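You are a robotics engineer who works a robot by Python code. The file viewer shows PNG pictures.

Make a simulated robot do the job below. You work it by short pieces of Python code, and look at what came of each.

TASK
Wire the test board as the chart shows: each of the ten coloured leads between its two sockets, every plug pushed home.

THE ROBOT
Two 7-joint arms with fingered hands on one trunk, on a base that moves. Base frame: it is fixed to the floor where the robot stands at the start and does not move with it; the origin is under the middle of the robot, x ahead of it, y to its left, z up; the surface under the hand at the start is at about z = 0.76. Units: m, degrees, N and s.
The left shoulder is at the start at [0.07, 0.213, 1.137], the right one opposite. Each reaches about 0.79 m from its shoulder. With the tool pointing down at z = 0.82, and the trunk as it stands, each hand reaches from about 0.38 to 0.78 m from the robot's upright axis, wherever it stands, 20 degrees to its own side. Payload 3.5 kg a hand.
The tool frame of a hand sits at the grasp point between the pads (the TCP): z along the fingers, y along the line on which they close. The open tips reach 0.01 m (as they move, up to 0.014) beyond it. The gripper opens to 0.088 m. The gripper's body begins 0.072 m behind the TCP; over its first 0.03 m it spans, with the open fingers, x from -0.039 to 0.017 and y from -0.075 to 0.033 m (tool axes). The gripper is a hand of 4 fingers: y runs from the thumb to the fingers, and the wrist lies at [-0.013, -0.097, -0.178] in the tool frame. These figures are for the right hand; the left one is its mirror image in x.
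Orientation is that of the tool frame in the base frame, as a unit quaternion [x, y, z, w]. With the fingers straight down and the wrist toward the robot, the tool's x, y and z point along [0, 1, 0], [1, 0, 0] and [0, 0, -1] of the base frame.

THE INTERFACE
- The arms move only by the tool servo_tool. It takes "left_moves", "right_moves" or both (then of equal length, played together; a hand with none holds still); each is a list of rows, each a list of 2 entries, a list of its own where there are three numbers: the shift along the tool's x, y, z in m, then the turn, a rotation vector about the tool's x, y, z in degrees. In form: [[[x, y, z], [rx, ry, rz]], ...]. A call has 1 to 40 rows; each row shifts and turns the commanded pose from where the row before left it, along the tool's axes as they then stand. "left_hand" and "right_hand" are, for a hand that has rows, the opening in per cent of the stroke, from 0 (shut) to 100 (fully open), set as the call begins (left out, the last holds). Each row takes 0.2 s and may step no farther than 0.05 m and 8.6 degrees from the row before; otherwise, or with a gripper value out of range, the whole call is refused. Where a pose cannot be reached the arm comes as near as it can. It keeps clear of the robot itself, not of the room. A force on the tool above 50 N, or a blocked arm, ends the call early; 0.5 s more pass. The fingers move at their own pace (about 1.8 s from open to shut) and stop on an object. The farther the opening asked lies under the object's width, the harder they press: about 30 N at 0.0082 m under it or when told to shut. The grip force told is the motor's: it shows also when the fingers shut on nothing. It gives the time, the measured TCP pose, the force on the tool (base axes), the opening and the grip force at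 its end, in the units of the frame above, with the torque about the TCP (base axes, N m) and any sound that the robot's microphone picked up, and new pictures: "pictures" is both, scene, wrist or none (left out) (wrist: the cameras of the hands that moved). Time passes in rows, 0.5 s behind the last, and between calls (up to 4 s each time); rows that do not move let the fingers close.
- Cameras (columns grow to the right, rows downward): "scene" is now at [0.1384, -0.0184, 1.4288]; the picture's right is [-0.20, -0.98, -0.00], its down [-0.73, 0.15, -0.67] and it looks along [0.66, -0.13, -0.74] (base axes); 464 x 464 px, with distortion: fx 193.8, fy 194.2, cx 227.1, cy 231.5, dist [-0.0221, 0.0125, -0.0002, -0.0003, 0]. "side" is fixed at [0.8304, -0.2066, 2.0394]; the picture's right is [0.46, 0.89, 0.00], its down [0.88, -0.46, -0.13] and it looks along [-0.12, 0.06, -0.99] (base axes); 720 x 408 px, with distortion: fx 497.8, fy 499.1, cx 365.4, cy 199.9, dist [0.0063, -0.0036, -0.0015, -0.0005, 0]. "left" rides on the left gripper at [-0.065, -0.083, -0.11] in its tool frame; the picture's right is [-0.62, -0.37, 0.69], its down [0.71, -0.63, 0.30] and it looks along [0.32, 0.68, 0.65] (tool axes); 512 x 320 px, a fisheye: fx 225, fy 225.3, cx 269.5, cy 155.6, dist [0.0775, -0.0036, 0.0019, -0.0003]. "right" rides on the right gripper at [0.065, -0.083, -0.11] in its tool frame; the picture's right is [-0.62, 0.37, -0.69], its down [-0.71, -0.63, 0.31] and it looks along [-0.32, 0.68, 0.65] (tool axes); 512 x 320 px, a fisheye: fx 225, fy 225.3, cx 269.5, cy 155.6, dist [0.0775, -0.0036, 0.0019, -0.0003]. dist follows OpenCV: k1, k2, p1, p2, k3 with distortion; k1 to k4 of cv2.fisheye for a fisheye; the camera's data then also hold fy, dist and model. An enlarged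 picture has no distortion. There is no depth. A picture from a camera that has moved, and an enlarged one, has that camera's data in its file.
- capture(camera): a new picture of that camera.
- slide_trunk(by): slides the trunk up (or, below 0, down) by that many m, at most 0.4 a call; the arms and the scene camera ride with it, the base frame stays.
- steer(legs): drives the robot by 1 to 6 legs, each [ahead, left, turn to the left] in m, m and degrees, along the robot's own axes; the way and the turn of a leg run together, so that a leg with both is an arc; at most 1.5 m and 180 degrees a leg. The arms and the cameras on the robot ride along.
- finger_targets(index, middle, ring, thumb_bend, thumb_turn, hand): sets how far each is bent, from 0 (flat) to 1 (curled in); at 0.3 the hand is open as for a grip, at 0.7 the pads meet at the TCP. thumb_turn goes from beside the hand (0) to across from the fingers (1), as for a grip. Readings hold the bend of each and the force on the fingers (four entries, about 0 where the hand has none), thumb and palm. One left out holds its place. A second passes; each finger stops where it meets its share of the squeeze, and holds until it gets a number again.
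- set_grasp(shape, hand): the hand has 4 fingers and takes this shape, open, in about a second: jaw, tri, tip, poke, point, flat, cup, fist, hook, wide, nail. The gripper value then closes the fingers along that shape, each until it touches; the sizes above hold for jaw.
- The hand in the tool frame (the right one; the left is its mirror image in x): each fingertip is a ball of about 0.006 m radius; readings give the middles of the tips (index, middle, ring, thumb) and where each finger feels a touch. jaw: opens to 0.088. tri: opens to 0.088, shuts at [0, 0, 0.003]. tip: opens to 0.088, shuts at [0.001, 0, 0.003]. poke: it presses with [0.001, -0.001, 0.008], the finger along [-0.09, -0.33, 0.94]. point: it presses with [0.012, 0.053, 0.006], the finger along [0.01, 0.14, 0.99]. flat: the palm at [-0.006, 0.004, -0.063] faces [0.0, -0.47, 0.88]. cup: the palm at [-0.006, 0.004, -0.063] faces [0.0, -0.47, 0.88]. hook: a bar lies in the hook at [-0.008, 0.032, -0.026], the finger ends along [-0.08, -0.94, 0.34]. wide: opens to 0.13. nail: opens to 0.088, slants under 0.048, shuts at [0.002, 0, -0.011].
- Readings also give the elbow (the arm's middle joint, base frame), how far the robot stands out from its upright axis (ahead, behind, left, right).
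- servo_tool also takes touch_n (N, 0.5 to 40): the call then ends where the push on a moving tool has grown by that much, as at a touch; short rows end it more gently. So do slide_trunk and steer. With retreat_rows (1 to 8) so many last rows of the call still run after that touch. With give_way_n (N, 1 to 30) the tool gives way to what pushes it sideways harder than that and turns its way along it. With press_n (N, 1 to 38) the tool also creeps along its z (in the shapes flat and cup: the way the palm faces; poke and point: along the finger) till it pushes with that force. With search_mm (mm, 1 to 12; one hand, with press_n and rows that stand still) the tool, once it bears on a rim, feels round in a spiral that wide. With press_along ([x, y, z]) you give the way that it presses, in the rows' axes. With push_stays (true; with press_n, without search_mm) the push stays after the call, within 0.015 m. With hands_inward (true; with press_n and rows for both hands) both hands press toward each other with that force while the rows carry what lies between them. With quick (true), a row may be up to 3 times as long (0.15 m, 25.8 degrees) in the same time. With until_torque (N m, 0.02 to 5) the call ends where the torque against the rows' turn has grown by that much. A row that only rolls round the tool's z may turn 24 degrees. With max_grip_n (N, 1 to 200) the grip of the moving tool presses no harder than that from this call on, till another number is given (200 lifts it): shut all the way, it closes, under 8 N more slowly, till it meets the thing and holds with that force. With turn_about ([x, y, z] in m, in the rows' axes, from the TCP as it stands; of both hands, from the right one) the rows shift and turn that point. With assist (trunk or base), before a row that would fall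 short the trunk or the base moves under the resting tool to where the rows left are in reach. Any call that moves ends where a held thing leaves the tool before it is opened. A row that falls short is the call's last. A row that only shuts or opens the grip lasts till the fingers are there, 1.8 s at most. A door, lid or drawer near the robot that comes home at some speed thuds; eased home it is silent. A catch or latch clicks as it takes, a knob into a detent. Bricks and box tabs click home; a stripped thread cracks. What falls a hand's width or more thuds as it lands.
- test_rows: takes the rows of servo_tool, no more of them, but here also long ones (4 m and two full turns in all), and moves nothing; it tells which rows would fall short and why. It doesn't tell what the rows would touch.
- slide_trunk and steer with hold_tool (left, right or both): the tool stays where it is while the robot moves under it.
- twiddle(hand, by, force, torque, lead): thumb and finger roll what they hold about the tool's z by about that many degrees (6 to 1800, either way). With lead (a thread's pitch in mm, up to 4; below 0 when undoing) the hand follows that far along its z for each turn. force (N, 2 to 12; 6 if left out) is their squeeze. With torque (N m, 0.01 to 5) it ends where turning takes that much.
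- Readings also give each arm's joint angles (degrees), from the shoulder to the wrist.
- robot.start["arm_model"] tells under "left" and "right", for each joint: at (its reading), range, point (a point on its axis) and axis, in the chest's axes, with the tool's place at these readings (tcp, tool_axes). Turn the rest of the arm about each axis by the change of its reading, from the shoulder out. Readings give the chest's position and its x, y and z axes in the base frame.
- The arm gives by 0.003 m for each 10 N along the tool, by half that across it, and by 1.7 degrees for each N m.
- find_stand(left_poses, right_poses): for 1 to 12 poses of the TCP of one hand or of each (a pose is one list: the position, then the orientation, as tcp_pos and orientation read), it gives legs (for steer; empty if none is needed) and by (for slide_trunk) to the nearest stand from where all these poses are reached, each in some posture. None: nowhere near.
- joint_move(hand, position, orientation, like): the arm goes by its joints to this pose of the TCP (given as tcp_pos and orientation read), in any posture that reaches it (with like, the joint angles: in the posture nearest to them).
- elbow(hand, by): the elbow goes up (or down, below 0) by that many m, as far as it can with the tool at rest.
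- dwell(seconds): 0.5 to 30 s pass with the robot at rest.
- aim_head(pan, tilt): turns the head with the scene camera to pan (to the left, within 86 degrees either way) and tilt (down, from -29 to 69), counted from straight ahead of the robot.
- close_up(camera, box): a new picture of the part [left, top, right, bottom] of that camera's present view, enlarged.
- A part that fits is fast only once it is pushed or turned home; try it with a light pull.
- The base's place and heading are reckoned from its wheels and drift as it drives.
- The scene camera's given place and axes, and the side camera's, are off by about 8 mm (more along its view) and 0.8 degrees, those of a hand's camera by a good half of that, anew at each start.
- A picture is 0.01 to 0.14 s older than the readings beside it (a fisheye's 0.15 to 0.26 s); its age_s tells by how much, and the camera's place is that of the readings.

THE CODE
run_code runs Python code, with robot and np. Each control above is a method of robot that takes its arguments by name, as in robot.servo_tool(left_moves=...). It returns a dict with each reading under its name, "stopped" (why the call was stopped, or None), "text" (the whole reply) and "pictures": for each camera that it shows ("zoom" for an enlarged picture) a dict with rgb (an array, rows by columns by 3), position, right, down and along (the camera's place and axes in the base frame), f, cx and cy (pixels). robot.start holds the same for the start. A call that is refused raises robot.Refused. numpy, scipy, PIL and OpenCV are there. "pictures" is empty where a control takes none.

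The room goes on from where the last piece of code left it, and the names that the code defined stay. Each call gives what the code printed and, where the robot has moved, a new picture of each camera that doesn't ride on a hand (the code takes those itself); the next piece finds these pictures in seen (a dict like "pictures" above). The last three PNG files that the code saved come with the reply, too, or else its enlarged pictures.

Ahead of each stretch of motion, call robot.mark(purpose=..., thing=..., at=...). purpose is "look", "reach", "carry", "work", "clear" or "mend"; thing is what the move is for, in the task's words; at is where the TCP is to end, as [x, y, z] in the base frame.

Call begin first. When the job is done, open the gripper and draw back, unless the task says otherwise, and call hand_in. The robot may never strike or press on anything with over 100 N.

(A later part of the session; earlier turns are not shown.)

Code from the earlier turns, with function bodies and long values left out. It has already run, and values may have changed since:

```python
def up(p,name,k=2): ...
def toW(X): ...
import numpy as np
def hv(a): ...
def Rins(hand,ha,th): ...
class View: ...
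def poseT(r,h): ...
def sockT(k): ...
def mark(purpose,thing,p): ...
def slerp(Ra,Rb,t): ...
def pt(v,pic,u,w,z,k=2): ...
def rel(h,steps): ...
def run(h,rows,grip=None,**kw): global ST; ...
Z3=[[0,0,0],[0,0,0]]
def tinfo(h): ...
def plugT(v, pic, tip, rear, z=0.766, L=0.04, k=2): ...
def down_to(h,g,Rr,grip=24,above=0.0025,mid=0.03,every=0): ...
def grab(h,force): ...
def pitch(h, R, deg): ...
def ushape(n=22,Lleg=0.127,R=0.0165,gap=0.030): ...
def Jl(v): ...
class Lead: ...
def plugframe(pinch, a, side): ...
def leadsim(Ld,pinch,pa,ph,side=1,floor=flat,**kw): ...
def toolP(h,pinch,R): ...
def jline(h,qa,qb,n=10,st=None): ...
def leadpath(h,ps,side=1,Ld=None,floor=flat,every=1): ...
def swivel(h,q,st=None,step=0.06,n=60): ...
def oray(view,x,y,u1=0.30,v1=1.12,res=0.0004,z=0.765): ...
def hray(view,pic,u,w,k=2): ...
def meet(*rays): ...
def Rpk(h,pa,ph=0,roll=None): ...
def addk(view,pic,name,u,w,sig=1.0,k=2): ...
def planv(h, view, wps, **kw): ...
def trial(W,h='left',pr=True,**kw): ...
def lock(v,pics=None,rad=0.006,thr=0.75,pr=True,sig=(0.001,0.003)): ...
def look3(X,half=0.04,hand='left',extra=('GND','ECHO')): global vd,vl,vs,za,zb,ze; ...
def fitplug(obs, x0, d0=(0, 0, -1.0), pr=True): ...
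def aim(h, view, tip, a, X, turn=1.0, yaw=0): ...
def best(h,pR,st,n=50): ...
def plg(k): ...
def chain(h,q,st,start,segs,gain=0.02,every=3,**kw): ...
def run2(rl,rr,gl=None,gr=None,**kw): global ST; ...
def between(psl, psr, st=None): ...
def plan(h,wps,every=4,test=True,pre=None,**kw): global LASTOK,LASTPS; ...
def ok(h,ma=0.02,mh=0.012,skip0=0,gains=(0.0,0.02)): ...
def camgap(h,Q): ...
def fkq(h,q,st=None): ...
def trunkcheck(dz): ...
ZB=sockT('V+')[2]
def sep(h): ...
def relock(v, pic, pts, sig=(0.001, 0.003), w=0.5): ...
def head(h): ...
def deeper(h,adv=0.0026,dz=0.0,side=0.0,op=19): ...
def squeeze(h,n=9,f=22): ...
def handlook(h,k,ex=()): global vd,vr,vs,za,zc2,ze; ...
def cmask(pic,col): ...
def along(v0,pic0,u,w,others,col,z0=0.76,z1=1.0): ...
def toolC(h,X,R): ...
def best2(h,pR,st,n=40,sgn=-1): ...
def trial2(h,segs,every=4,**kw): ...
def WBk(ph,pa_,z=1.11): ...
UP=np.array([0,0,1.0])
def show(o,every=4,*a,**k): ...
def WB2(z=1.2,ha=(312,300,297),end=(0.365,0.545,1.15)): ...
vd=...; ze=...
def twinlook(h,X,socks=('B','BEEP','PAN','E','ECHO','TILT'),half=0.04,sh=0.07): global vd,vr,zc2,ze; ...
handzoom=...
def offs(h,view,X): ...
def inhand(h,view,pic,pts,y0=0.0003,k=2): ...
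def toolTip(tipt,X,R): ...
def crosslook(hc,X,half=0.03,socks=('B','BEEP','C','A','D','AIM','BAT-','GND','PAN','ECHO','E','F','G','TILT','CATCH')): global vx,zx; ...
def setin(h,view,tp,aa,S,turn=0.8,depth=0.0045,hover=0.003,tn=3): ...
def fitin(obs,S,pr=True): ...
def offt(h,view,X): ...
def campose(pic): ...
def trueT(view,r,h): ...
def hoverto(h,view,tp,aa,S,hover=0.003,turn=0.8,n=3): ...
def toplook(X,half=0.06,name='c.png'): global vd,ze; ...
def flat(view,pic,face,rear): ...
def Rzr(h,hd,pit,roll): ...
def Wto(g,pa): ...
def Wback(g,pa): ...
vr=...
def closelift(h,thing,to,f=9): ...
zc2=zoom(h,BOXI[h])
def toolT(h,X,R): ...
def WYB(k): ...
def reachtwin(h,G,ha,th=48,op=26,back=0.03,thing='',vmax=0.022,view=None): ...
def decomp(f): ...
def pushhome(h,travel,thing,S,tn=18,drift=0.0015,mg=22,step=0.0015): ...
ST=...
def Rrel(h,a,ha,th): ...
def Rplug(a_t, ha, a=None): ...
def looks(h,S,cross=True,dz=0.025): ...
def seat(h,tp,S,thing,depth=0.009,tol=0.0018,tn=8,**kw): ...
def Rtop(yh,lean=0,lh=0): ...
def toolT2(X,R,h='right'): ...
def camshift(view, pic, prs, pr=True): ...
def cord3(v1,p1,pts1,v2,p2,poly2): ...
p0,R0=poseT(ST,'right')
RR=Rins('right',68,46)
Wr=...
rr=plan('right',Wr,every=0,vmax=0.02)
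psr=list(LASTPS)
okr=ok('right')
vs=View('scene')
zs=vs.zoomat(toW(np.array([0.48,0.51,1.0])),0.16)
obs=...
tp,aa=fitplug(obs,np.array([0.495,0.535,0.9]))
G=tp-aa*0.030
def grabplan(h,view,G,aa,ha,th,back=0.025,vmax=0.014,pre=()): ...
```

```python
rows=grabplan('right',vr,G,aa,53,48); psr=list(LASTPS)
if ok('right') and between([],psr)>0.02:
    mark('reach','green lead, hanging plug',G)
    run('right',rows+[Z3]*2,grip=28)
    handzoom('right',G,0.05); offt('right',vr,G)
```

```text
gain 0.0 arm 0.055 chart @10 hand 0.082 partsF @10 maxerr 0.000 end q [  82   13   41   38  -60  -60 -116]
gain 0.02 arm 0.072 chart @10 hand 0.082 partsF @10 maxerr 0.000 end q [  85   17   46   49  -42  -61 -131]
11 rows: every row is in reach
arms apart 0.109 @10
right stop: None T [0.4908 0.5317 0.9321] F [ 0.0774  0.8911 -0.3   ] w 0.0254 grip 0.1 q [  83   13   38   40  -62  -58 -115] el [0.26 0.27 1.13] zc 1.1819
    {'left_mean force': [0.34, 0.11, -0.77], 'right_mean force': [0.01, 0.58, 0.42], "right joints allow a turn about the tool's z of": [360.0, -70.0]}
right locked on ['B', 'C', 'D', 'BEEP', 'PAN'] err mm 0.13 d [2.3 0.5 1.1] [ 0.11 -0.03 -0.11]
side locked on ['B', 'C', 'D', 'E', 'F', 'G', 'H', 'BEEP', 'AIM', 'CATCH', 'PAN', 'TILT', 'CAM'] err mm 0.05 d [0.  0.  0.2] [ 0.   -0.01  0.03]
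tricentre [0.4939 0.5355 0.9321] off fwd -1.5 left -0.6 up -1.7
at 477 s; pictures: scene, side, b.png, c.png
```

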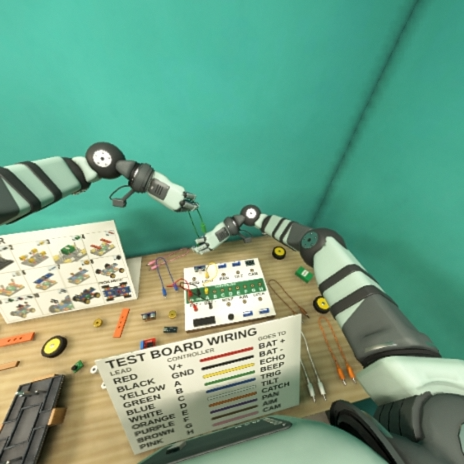

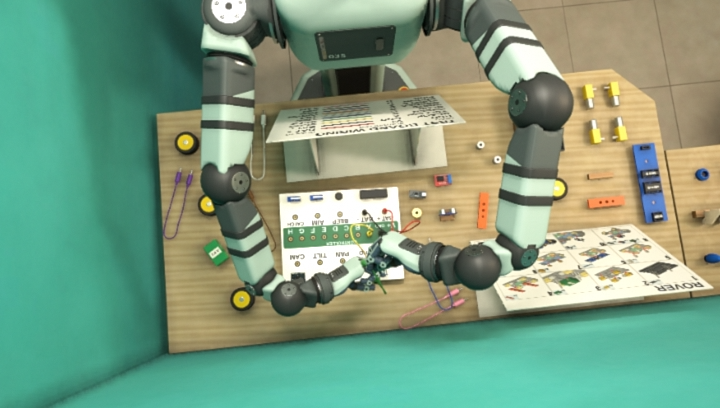

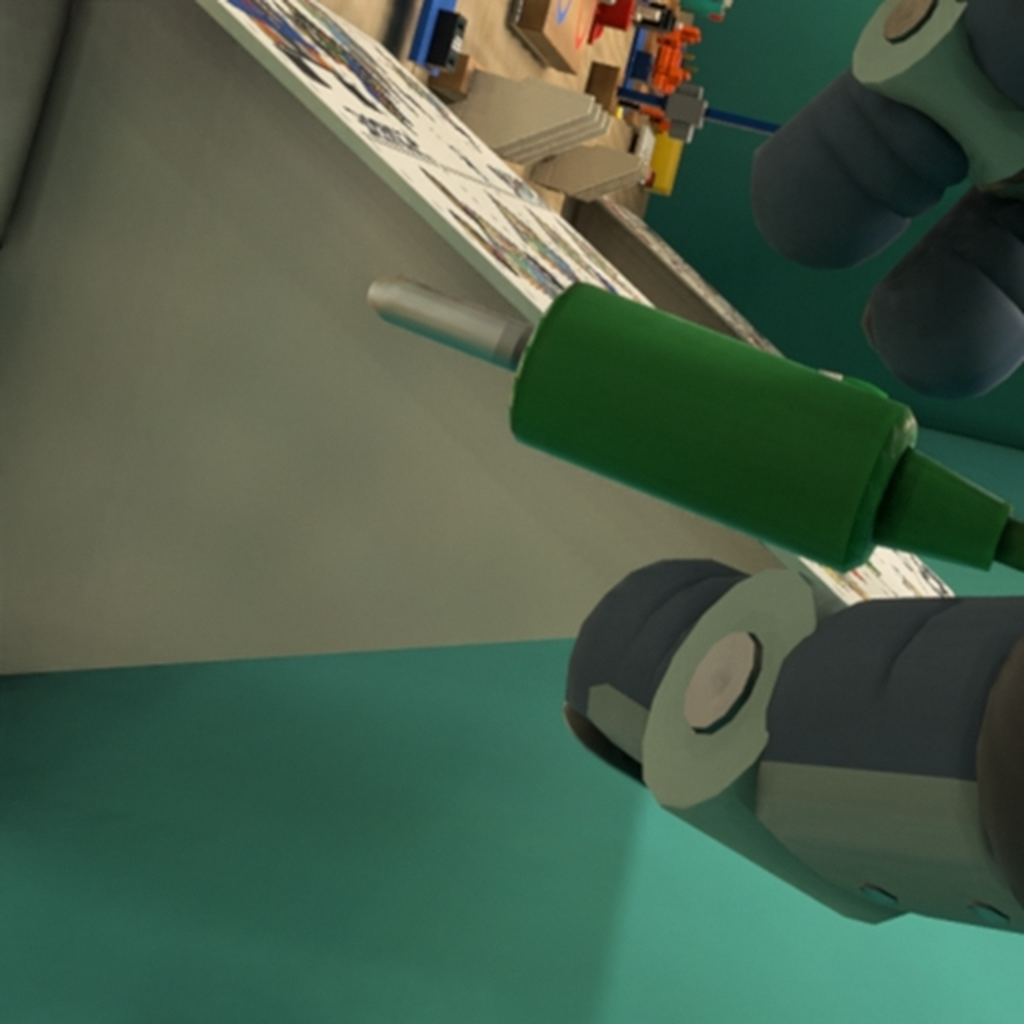

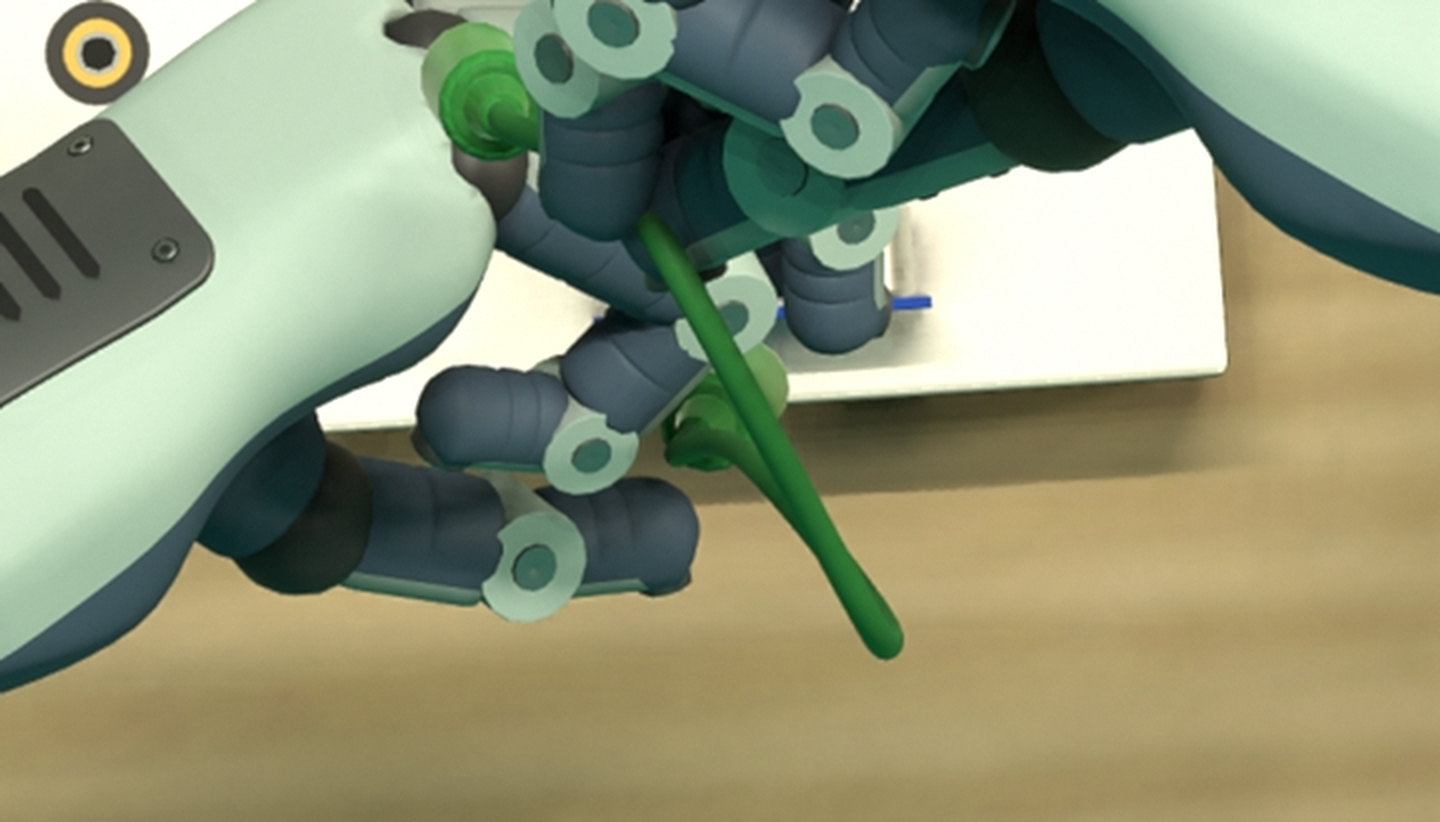

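```python
run('right',rel('right',[-hv(53)*0.001-UP*0.0017])+[Z3]*6,grip=0,max_grip_n=9)
tinfo('right')
handzoom('right',G,0.04)
vs=View('scene'); zs=vs.zoomat(toW(np.array([0.44,0.50,0.88])),0.10); lock(vs); up(zs,'a.png',2)
```

```text
right stop: None T [0.4894 0.5298 0.9314] F [-0.4281 -0.277   0.2   ] w 0.0043 grip 6.7 q [  83   14   38   40  -62  -58 -115] el [0.27 0.27 1.12] zc 1.1819
    {'left_mean force': [0.15, 0.08, -0.29], 'right_mean force': [0.03, 0.2, 0.01], 'right_touch': [[0.0045, 0.0027, 0.005], [-0.0061, 0.0047, 0.0031], None, [-0.0006, -0.0062, 0.0037]], "right joints allow a turn about the tool's z of": [360.0, -70.0]}
  pinch [0.4911 0.5325 0.929 ] ff [2.4, 4.4, 0.0, 0.1, 7.2, 0.0] tips [0.0074, 0.0058, 0.0032] [-0.0006, -0.0096, 0.0023] touch [[0.0045, 0.0027, 0.005], [-0.0061, 0.0047, 0.0031], None, [-0.0006, -0.0062, 0.0037]] depth [0.0058, -0.004, None, 0.0031]
right locked on ['B', 'C', 'D', 'BEEP', 'PAN'] err mm 0.10 d [1.  1.  1.5] [ 0.15  0.01 -0.08]
side locked on ['B', 'C', 'D', 'E', 'F', 'G', 'H', 'BEEP', 'AIM', 'CATCH', 'PAN', 'TILT', 'CAM'] err mm 0.06 d [0.  0.  0.2] [ 0.   -0.01  0.03]
scene locked on ['B', 'C', 'D', 'TRIG', 'PAN'] err mm 0.03 d [-0.1 -0.   0.1] [-0.01  0.01 -0.01]
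at 479 s; pictures: scene, side, b.png, c.png, a.png
```

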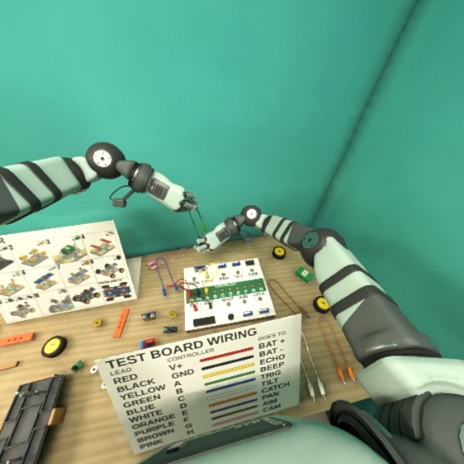

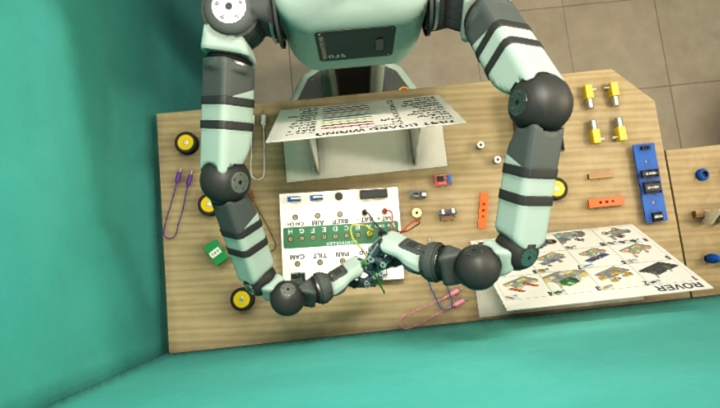

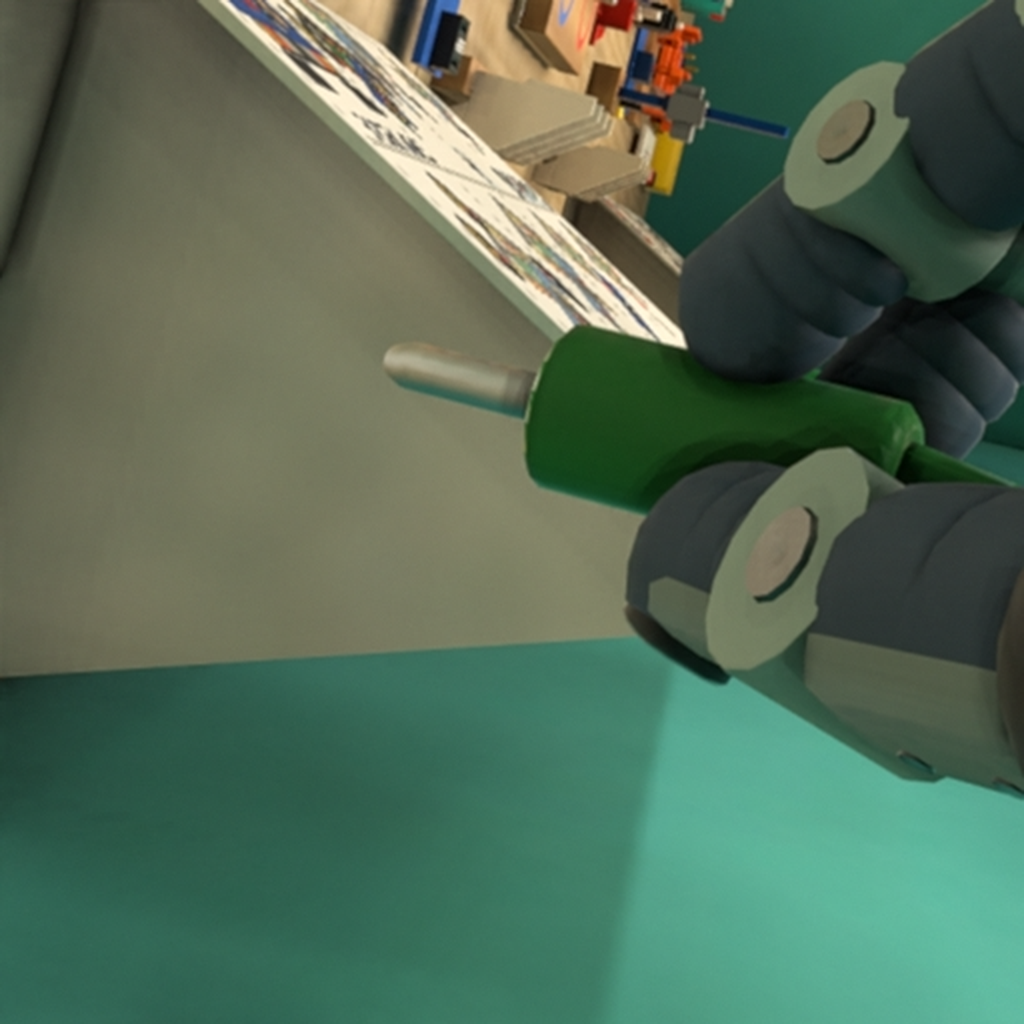

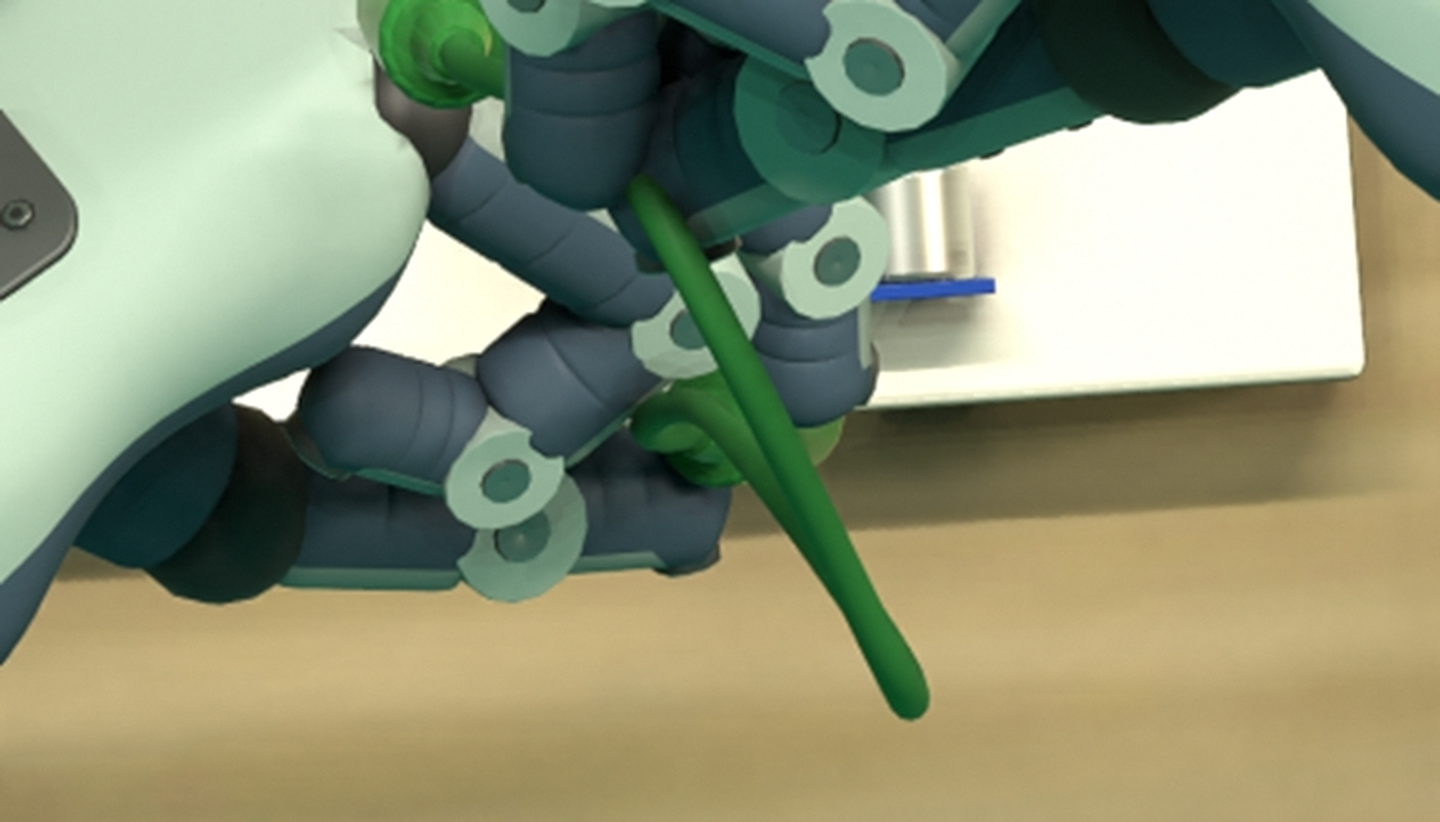

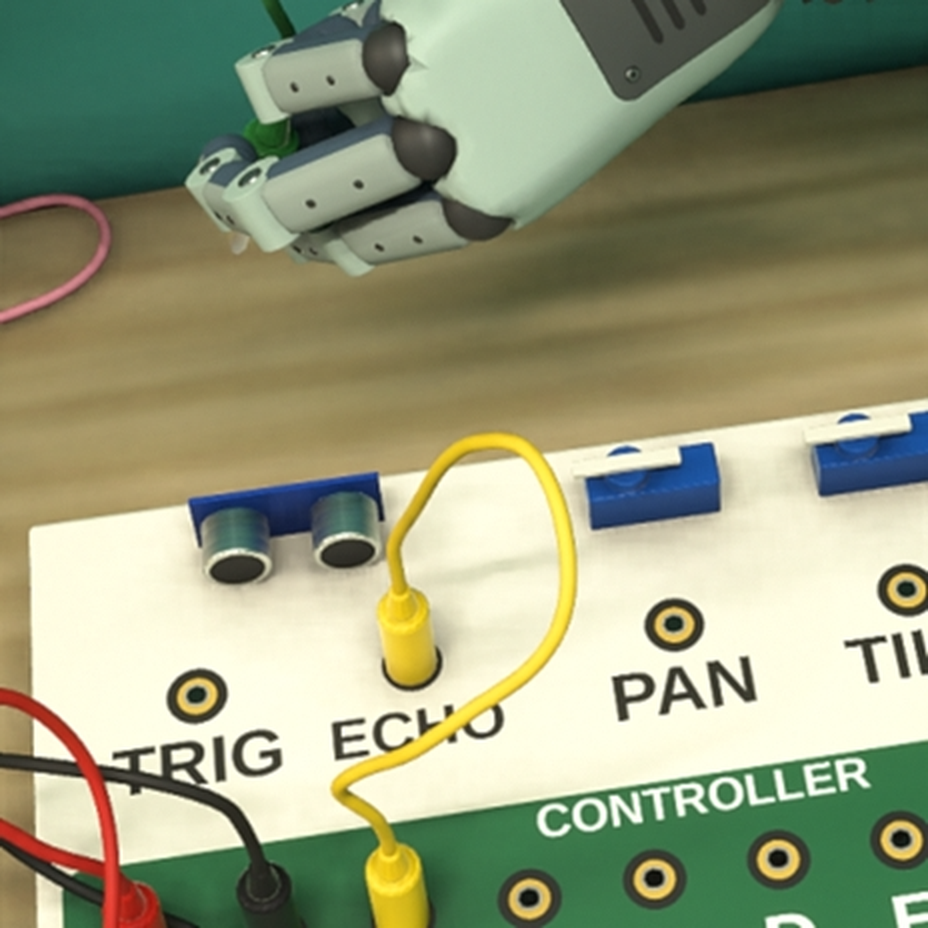

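```python
obs=[(vr,zc2,'tip',385,362),(vr,zc2,'face',556,406),(vr,zc2,'rear',900,480),(vd,ze,'rear',718,428),(vd,ze,'face',785,420)]
tp,aa=fitplug(obs,tp,d0=aa)
def inhand(h,view,tp,aa):
    pt_,Rt=trueT(view,ST,h); t=Rt.T@(tp-pt_); a=Rt.T@aa
    print('in tool',t,a,'th %.1f'%np.degrees(np.arccos(a[2]))); return t,a,Rt
tipR,aR,Rt=inhand('right',vr,tp,aa)
SB=sockT('B'); RR=Rplug(aR,66)
Wr=[toolTip(tipR,np.array([0.455,0.455,0.89]),slerp(Rt,RR,0.4)),toolTip(tipR,np.array([0.39,0.43,0.85]),slerp(Rt,RR,0.9)),toolTip(tipR,SB+np.array([-0.002,-0.03,0.018]),RR),toolTip(tipR,SB+UP*0.010,RR)]
rr=planv('right',vr,Wr,every=0,vmax=0.014); psr=list(LASTPS); okr=ok('right',mh=0.005)
RL=Rins('left',302,48)
Wl=[(np.array([0.42,0.505,1.08]),RL),(np.array([0.372,0.505,1.03]),RL),(np.array([0.365,0.538,1.0]),RL)]
rl=plan('left',Wl,every=0,vmax=0.012); psl=list(LASTPS); okl=ok('left')
print(okr,okl,len(rl),len(rr)); between(psl,psr)
def span(psl,psr,k=2):
    n=max(len(psl),len(psr))
    print('hand distance',[round(float(np.linalg.norm(psl[min(i,len(psl)-1)][0]-psr[min(i,len(psr)-1)][0])),3) for i in range(0,n,k)], 'now %.3f'%np.linalg.norm(poseT(ST,'left')[0]-poseT(ST,'right')[0]))
span(psl,psr)
```

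```text
plug tip [0.4937 0.5422 0.9011] dir [ 0.02   0.266 -0.964] tilt 15.5 heading 86 max res mm 0.67
in tool [ 0.0191 -0.0027  0.0268] [ 0.6417 -0.0791  0.7629] th 40.3
gain 0.0 arm 0.055 chart @0 hand 0.022 plugs @21 maxerr 0.000 end q [  97    4   -1   71  -65  -35 -131]
gain 0.02 arm 0.059 chart @0 hand 0.022 plugs @21 maxerr 0.000 end q [  98   13   15   77  -44  -43 -144]
22 rows: every row is in reach
gain 0.0 arm 0.127 wallB @0 hand 0.123 chart @17 maxerr 0.000 end q [ 127    3    0  100  -64  -27 -135]
gain 0.02 arm 0.127 wallB @0 hand 0.123 chart @17 maxerr 0.000 end q [ 126   20   20  104  -35  -35 -147]
18 rows: every row is in reach
True True 18 22
arms apart 0.074 @21
hand distance [0.204, 0.191, 0.178, 0.169, 0.164, 0.162, 0.159, 0.166, 0.169, 0.168, 0.167] now 0.206
at 479 s; pictures: scene, side
```

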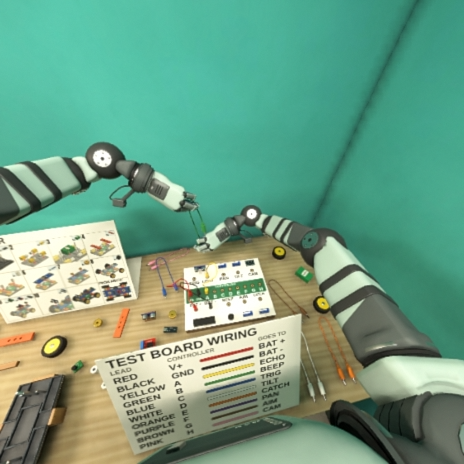

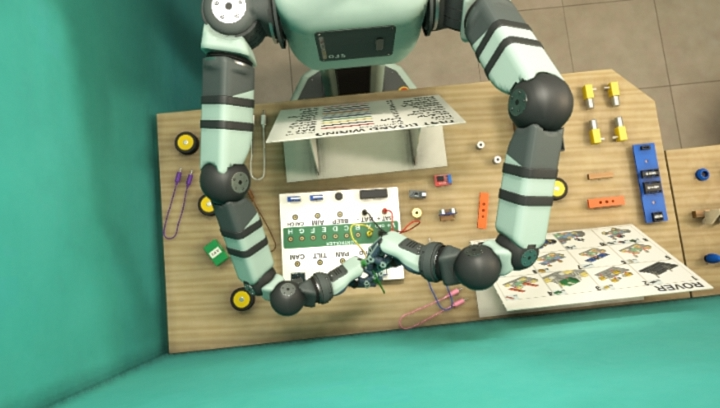

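```python
mark('carry','green lead, plug to socket B',psr[-1][0])
run2(rl+[Z3]*2,rr+[Z3]*2)
tinfo('right')
looks('right',SB)
```

```text
left stop: None T [0.363  0.538  0.9985] F [ 0.2789  0.1104 -0.3   ] w 0.0 grip 7.0 q [ 128    4    0  102  -62  -27 -137] el [0.23 0.76 1.34] zc 1.1817
    {'left_mean force': [0.0, -0.08, 0.0], 'right_mean force': [-0.32, 0.14, 0.25], 'right_touch': [[0.0042, 0.0029, 0.005], [-0.0063, 0.0061, 0.0028], None, [0.0001, -0.0048, 0.0032]], "left joints allow a turn about the tool's z of": [40.0, -200.0], "right joints allow a turn about the tool's z of": [170.0, -50.0]}
right stop: None T [0.3792 0.4958 0.8369] F [-0.4805  0.6702 -1.2   ] w 0.0044 grip 8.9 q [  98    5    1   74  -62  -35 -134] el [0.28 0.29 1.19] zc 1.1817
    {'left_mean force': [0.0, -0.08, 0.0], 'right_mean force': [-0.32, 0.14, 0.25], 'right_touch': [[0.0042, 0.0029, 0.005], [-0.0063, 0.0061, 0.0028], None, [0.0001, -0.0048, 0.0032]], "left joints allow a turn about the tool's z of": [40.0, -200.0], "right joints allow a turn about the tool's z of": [170.0, -50.0]}
  pinch [0.3806 0.498  0.8338] ff [2.8, 6.2, 0.0, 0.0, 8.4, 0.0] tips [0.0076, 0.0046, 0.0024] [-0.0001, -0.0085, 0.0016] touch [[0.0042, 0.0029, 0.005], [-0.0063, 0.0061, 0.0028], None, [0.0001, -0.0048, 0.0032]] depth [0.0063, -0.0024, None, 0.0029]
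right locked on ['BEEP', 'D', 'E', 'PAN', 'TILT', 'C'] err mm 0.11 d [ 0.5  1.8 -0.1] [0.07 0.02 0.06]
side locked on ['AIM', 'CATCH', 'TRIG', 'PAN', 'TILT'] err mm 0.07 d [0.  0.  0.2] [-0.   -0.01  0.01]
left locked on ['BEEP'] err mm 0.01 d [ 0.4 -0.7  0.4] [-0.13 -0.02  0.08]
at 484 s; pictures: scene, side, b.png, c.png, a.png
```

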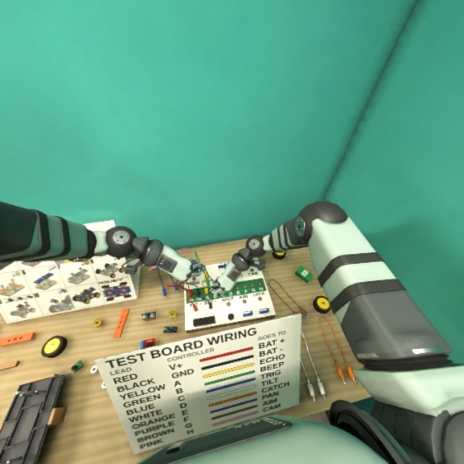

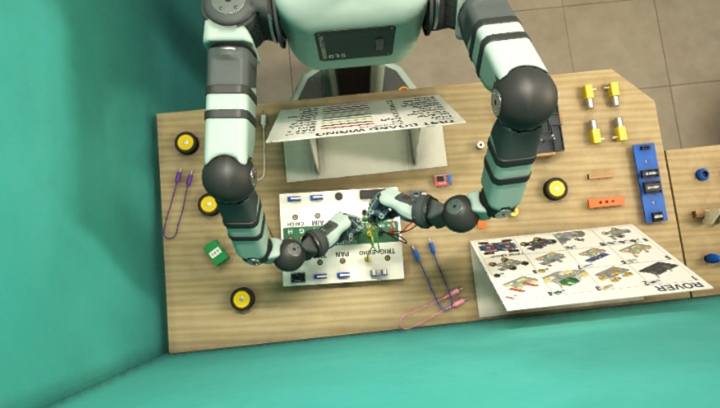

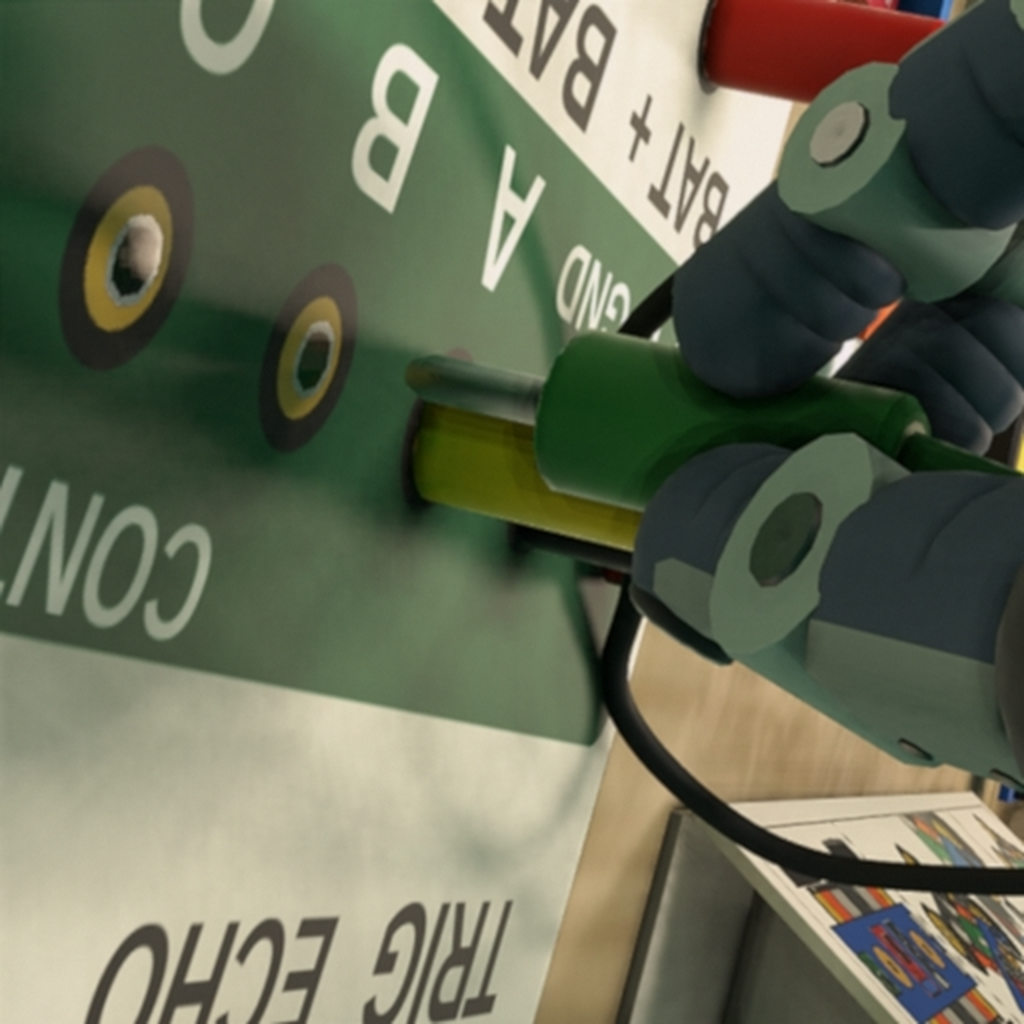

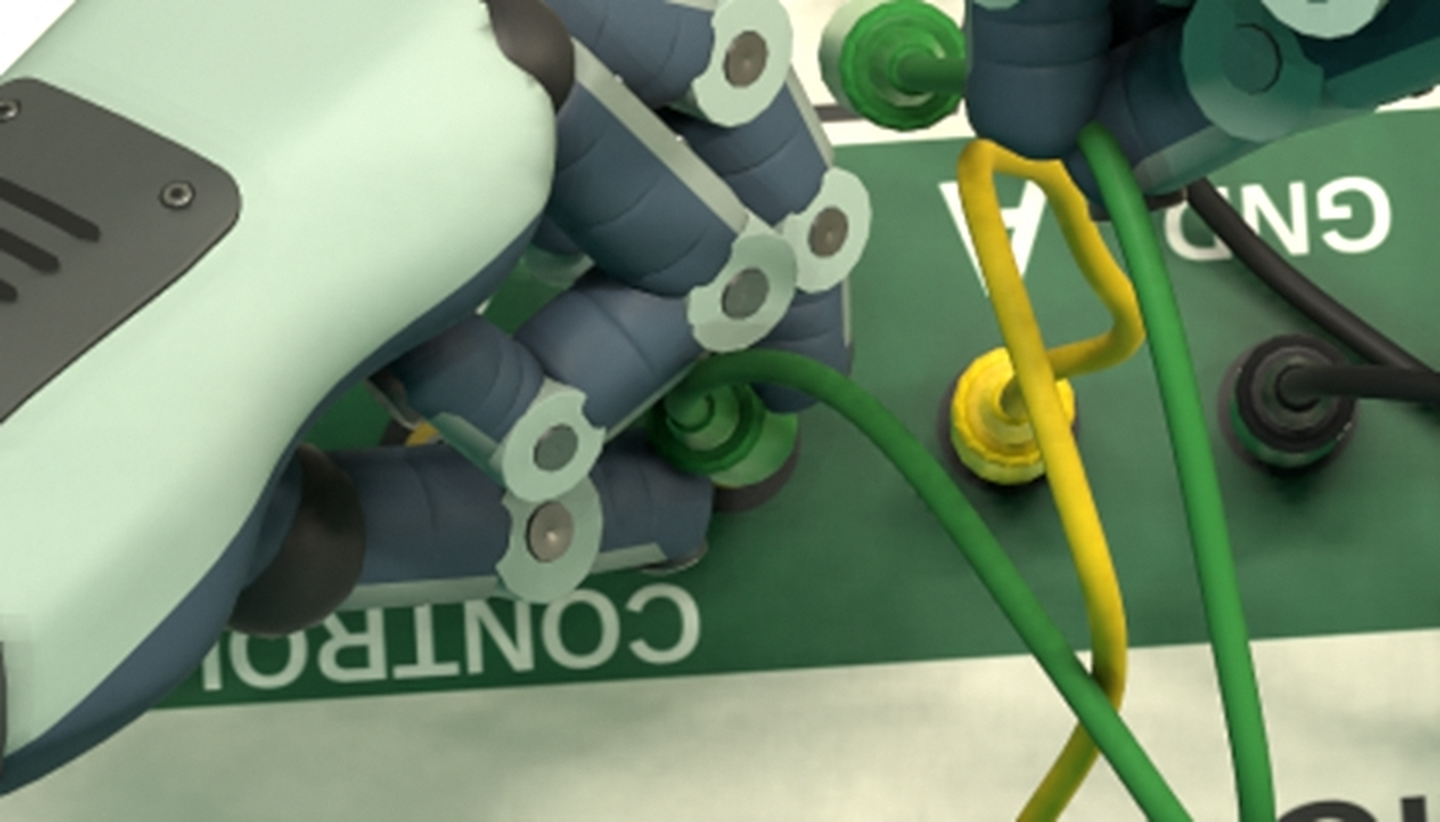

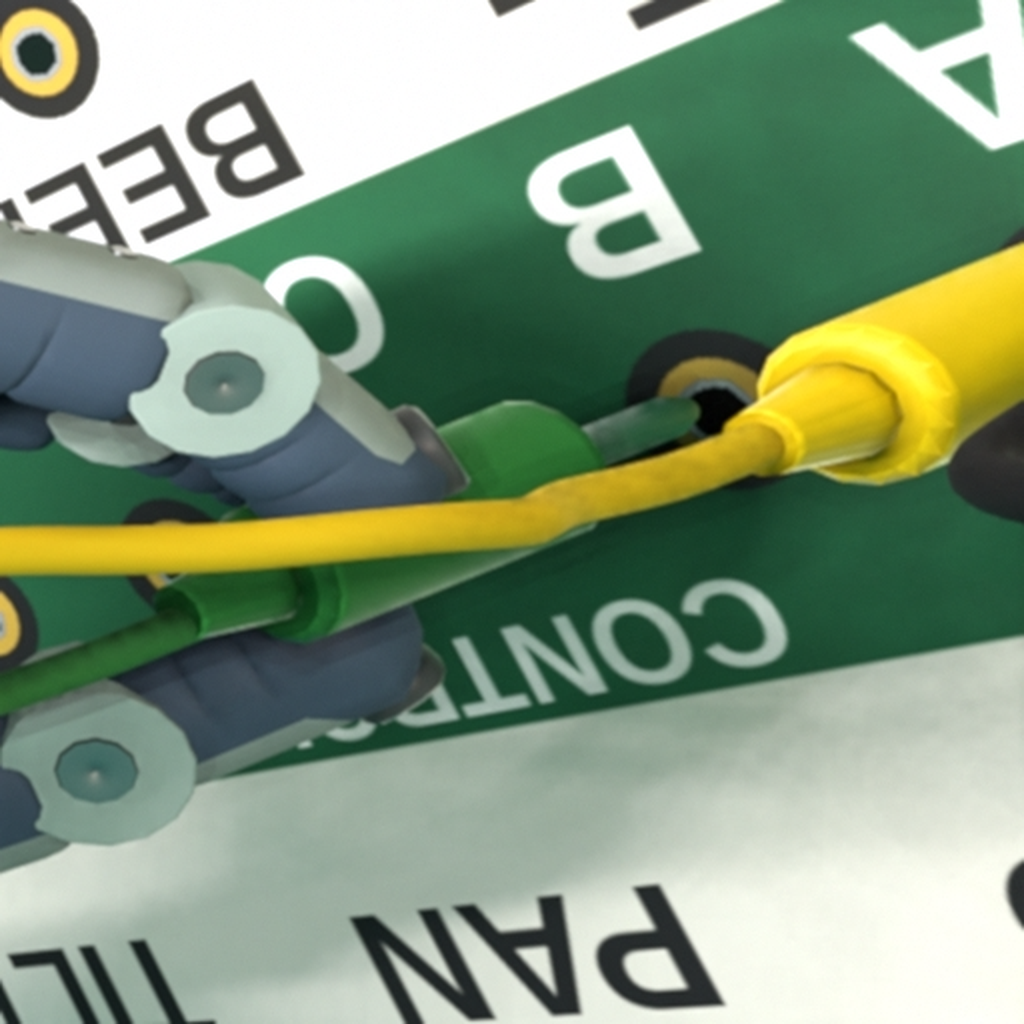

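```python
obs=[(vr,zc2,'tip',407,371),(vr,zc2,'face',567,410),(vr,zc2,'rear',900,468),(vd,ze,'rear',706,417),(vd,ze,'boot',690,410),(vd,ze,'face',742,432),(vx,zx,'tip',699,409),(vx,zx,'rear',277,574),(vx,zx,'boot',180,615)]
tp,aa=fitplug(obs,SB+UP*0.01)
print((tp-SB)*1000)
tipR,aR,Rt=inhand('right',vr,tp,aa)
print(pt(vr,zc2,314,357,ZB)-SB)
```

```text
plug tip [0.3806 0.5047 0.8042] dir [ 0.002  0.138 -0.99 ] tilt 7.9 heading 89 max res mm 1.29
[-0.7222  3.6775  6.6525]
in tool [ 0.0163 -0.001   0.0294] [ 0.5479 -0.0081  0.8365] th 33.2
[-0.0003  0.0009  0.    ]
at 484 s; pictures: none, as the robot has not moved
```

```python
rows=hoverto('right',vr,tp,aa,SB,hover=0.0025,turn=0.9,n=3)
run('right',rows+[Z3]*2)
tinfo('right')
looks('right',SB)
```

```text
move [ 0.8  0.5 -3.6]
right stop: None T [0.3782 0.4965 0.8349] F [ 0.7032 -0.6895  0.    ] w 0.0044 grip 9.4 q [ 102    0   -1   77  -57  -34 -132] el [0.28 0.32 1.21] zc 1.1817
    {'left_mean force': [-0.19, -0.14, -0.29], 'right_mean force': [-0.04, -0.22, -0.05], 'right_touch': [[0.0053, 0.0032, 0.0053], [-0.0059, 0.006, 0.0035], None, [0.0, -0.0052, 0.0027]], "right joints allow a turn about the tool's z of": [160.0, -40.0]}
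  pinch [0.3795 0.4983 0.8316] ff [2.8, 6.2, 0.1, 0.0, 8.4, 0.0] tips [0.0076, 0.0046, 0.0024] [-0.0001, -0.0085, 0.0016] touch [[0.0053, 0.0032, 0.0053], [-0.0059, 0.006, 0.0035], None, [0.0, -0.0052, 0.0027]] depth [0.0073, -0.0005, None, 0.0024]
right locked on ['BEEP', 'D', 'E', 'PAN', 'TILT'] err mm 0.05 d [ 2.  -0.1  1.9] [ 0.1   0.03 -0.16]
side locked on ['AIM', 'CATCH', 'TRIG', 'PAN', 'TILT'] err mm 0.08 d [0.  0.  0.2] [-0.   -0.01  0.01]
left locked on ['BEEP'] err mm 0.01 d [ 0.6 -0.8  0.3] [-0.12 -0.05  0.11]
at 486 s; pictures: scene, side, b.png, c.png, a.png
```

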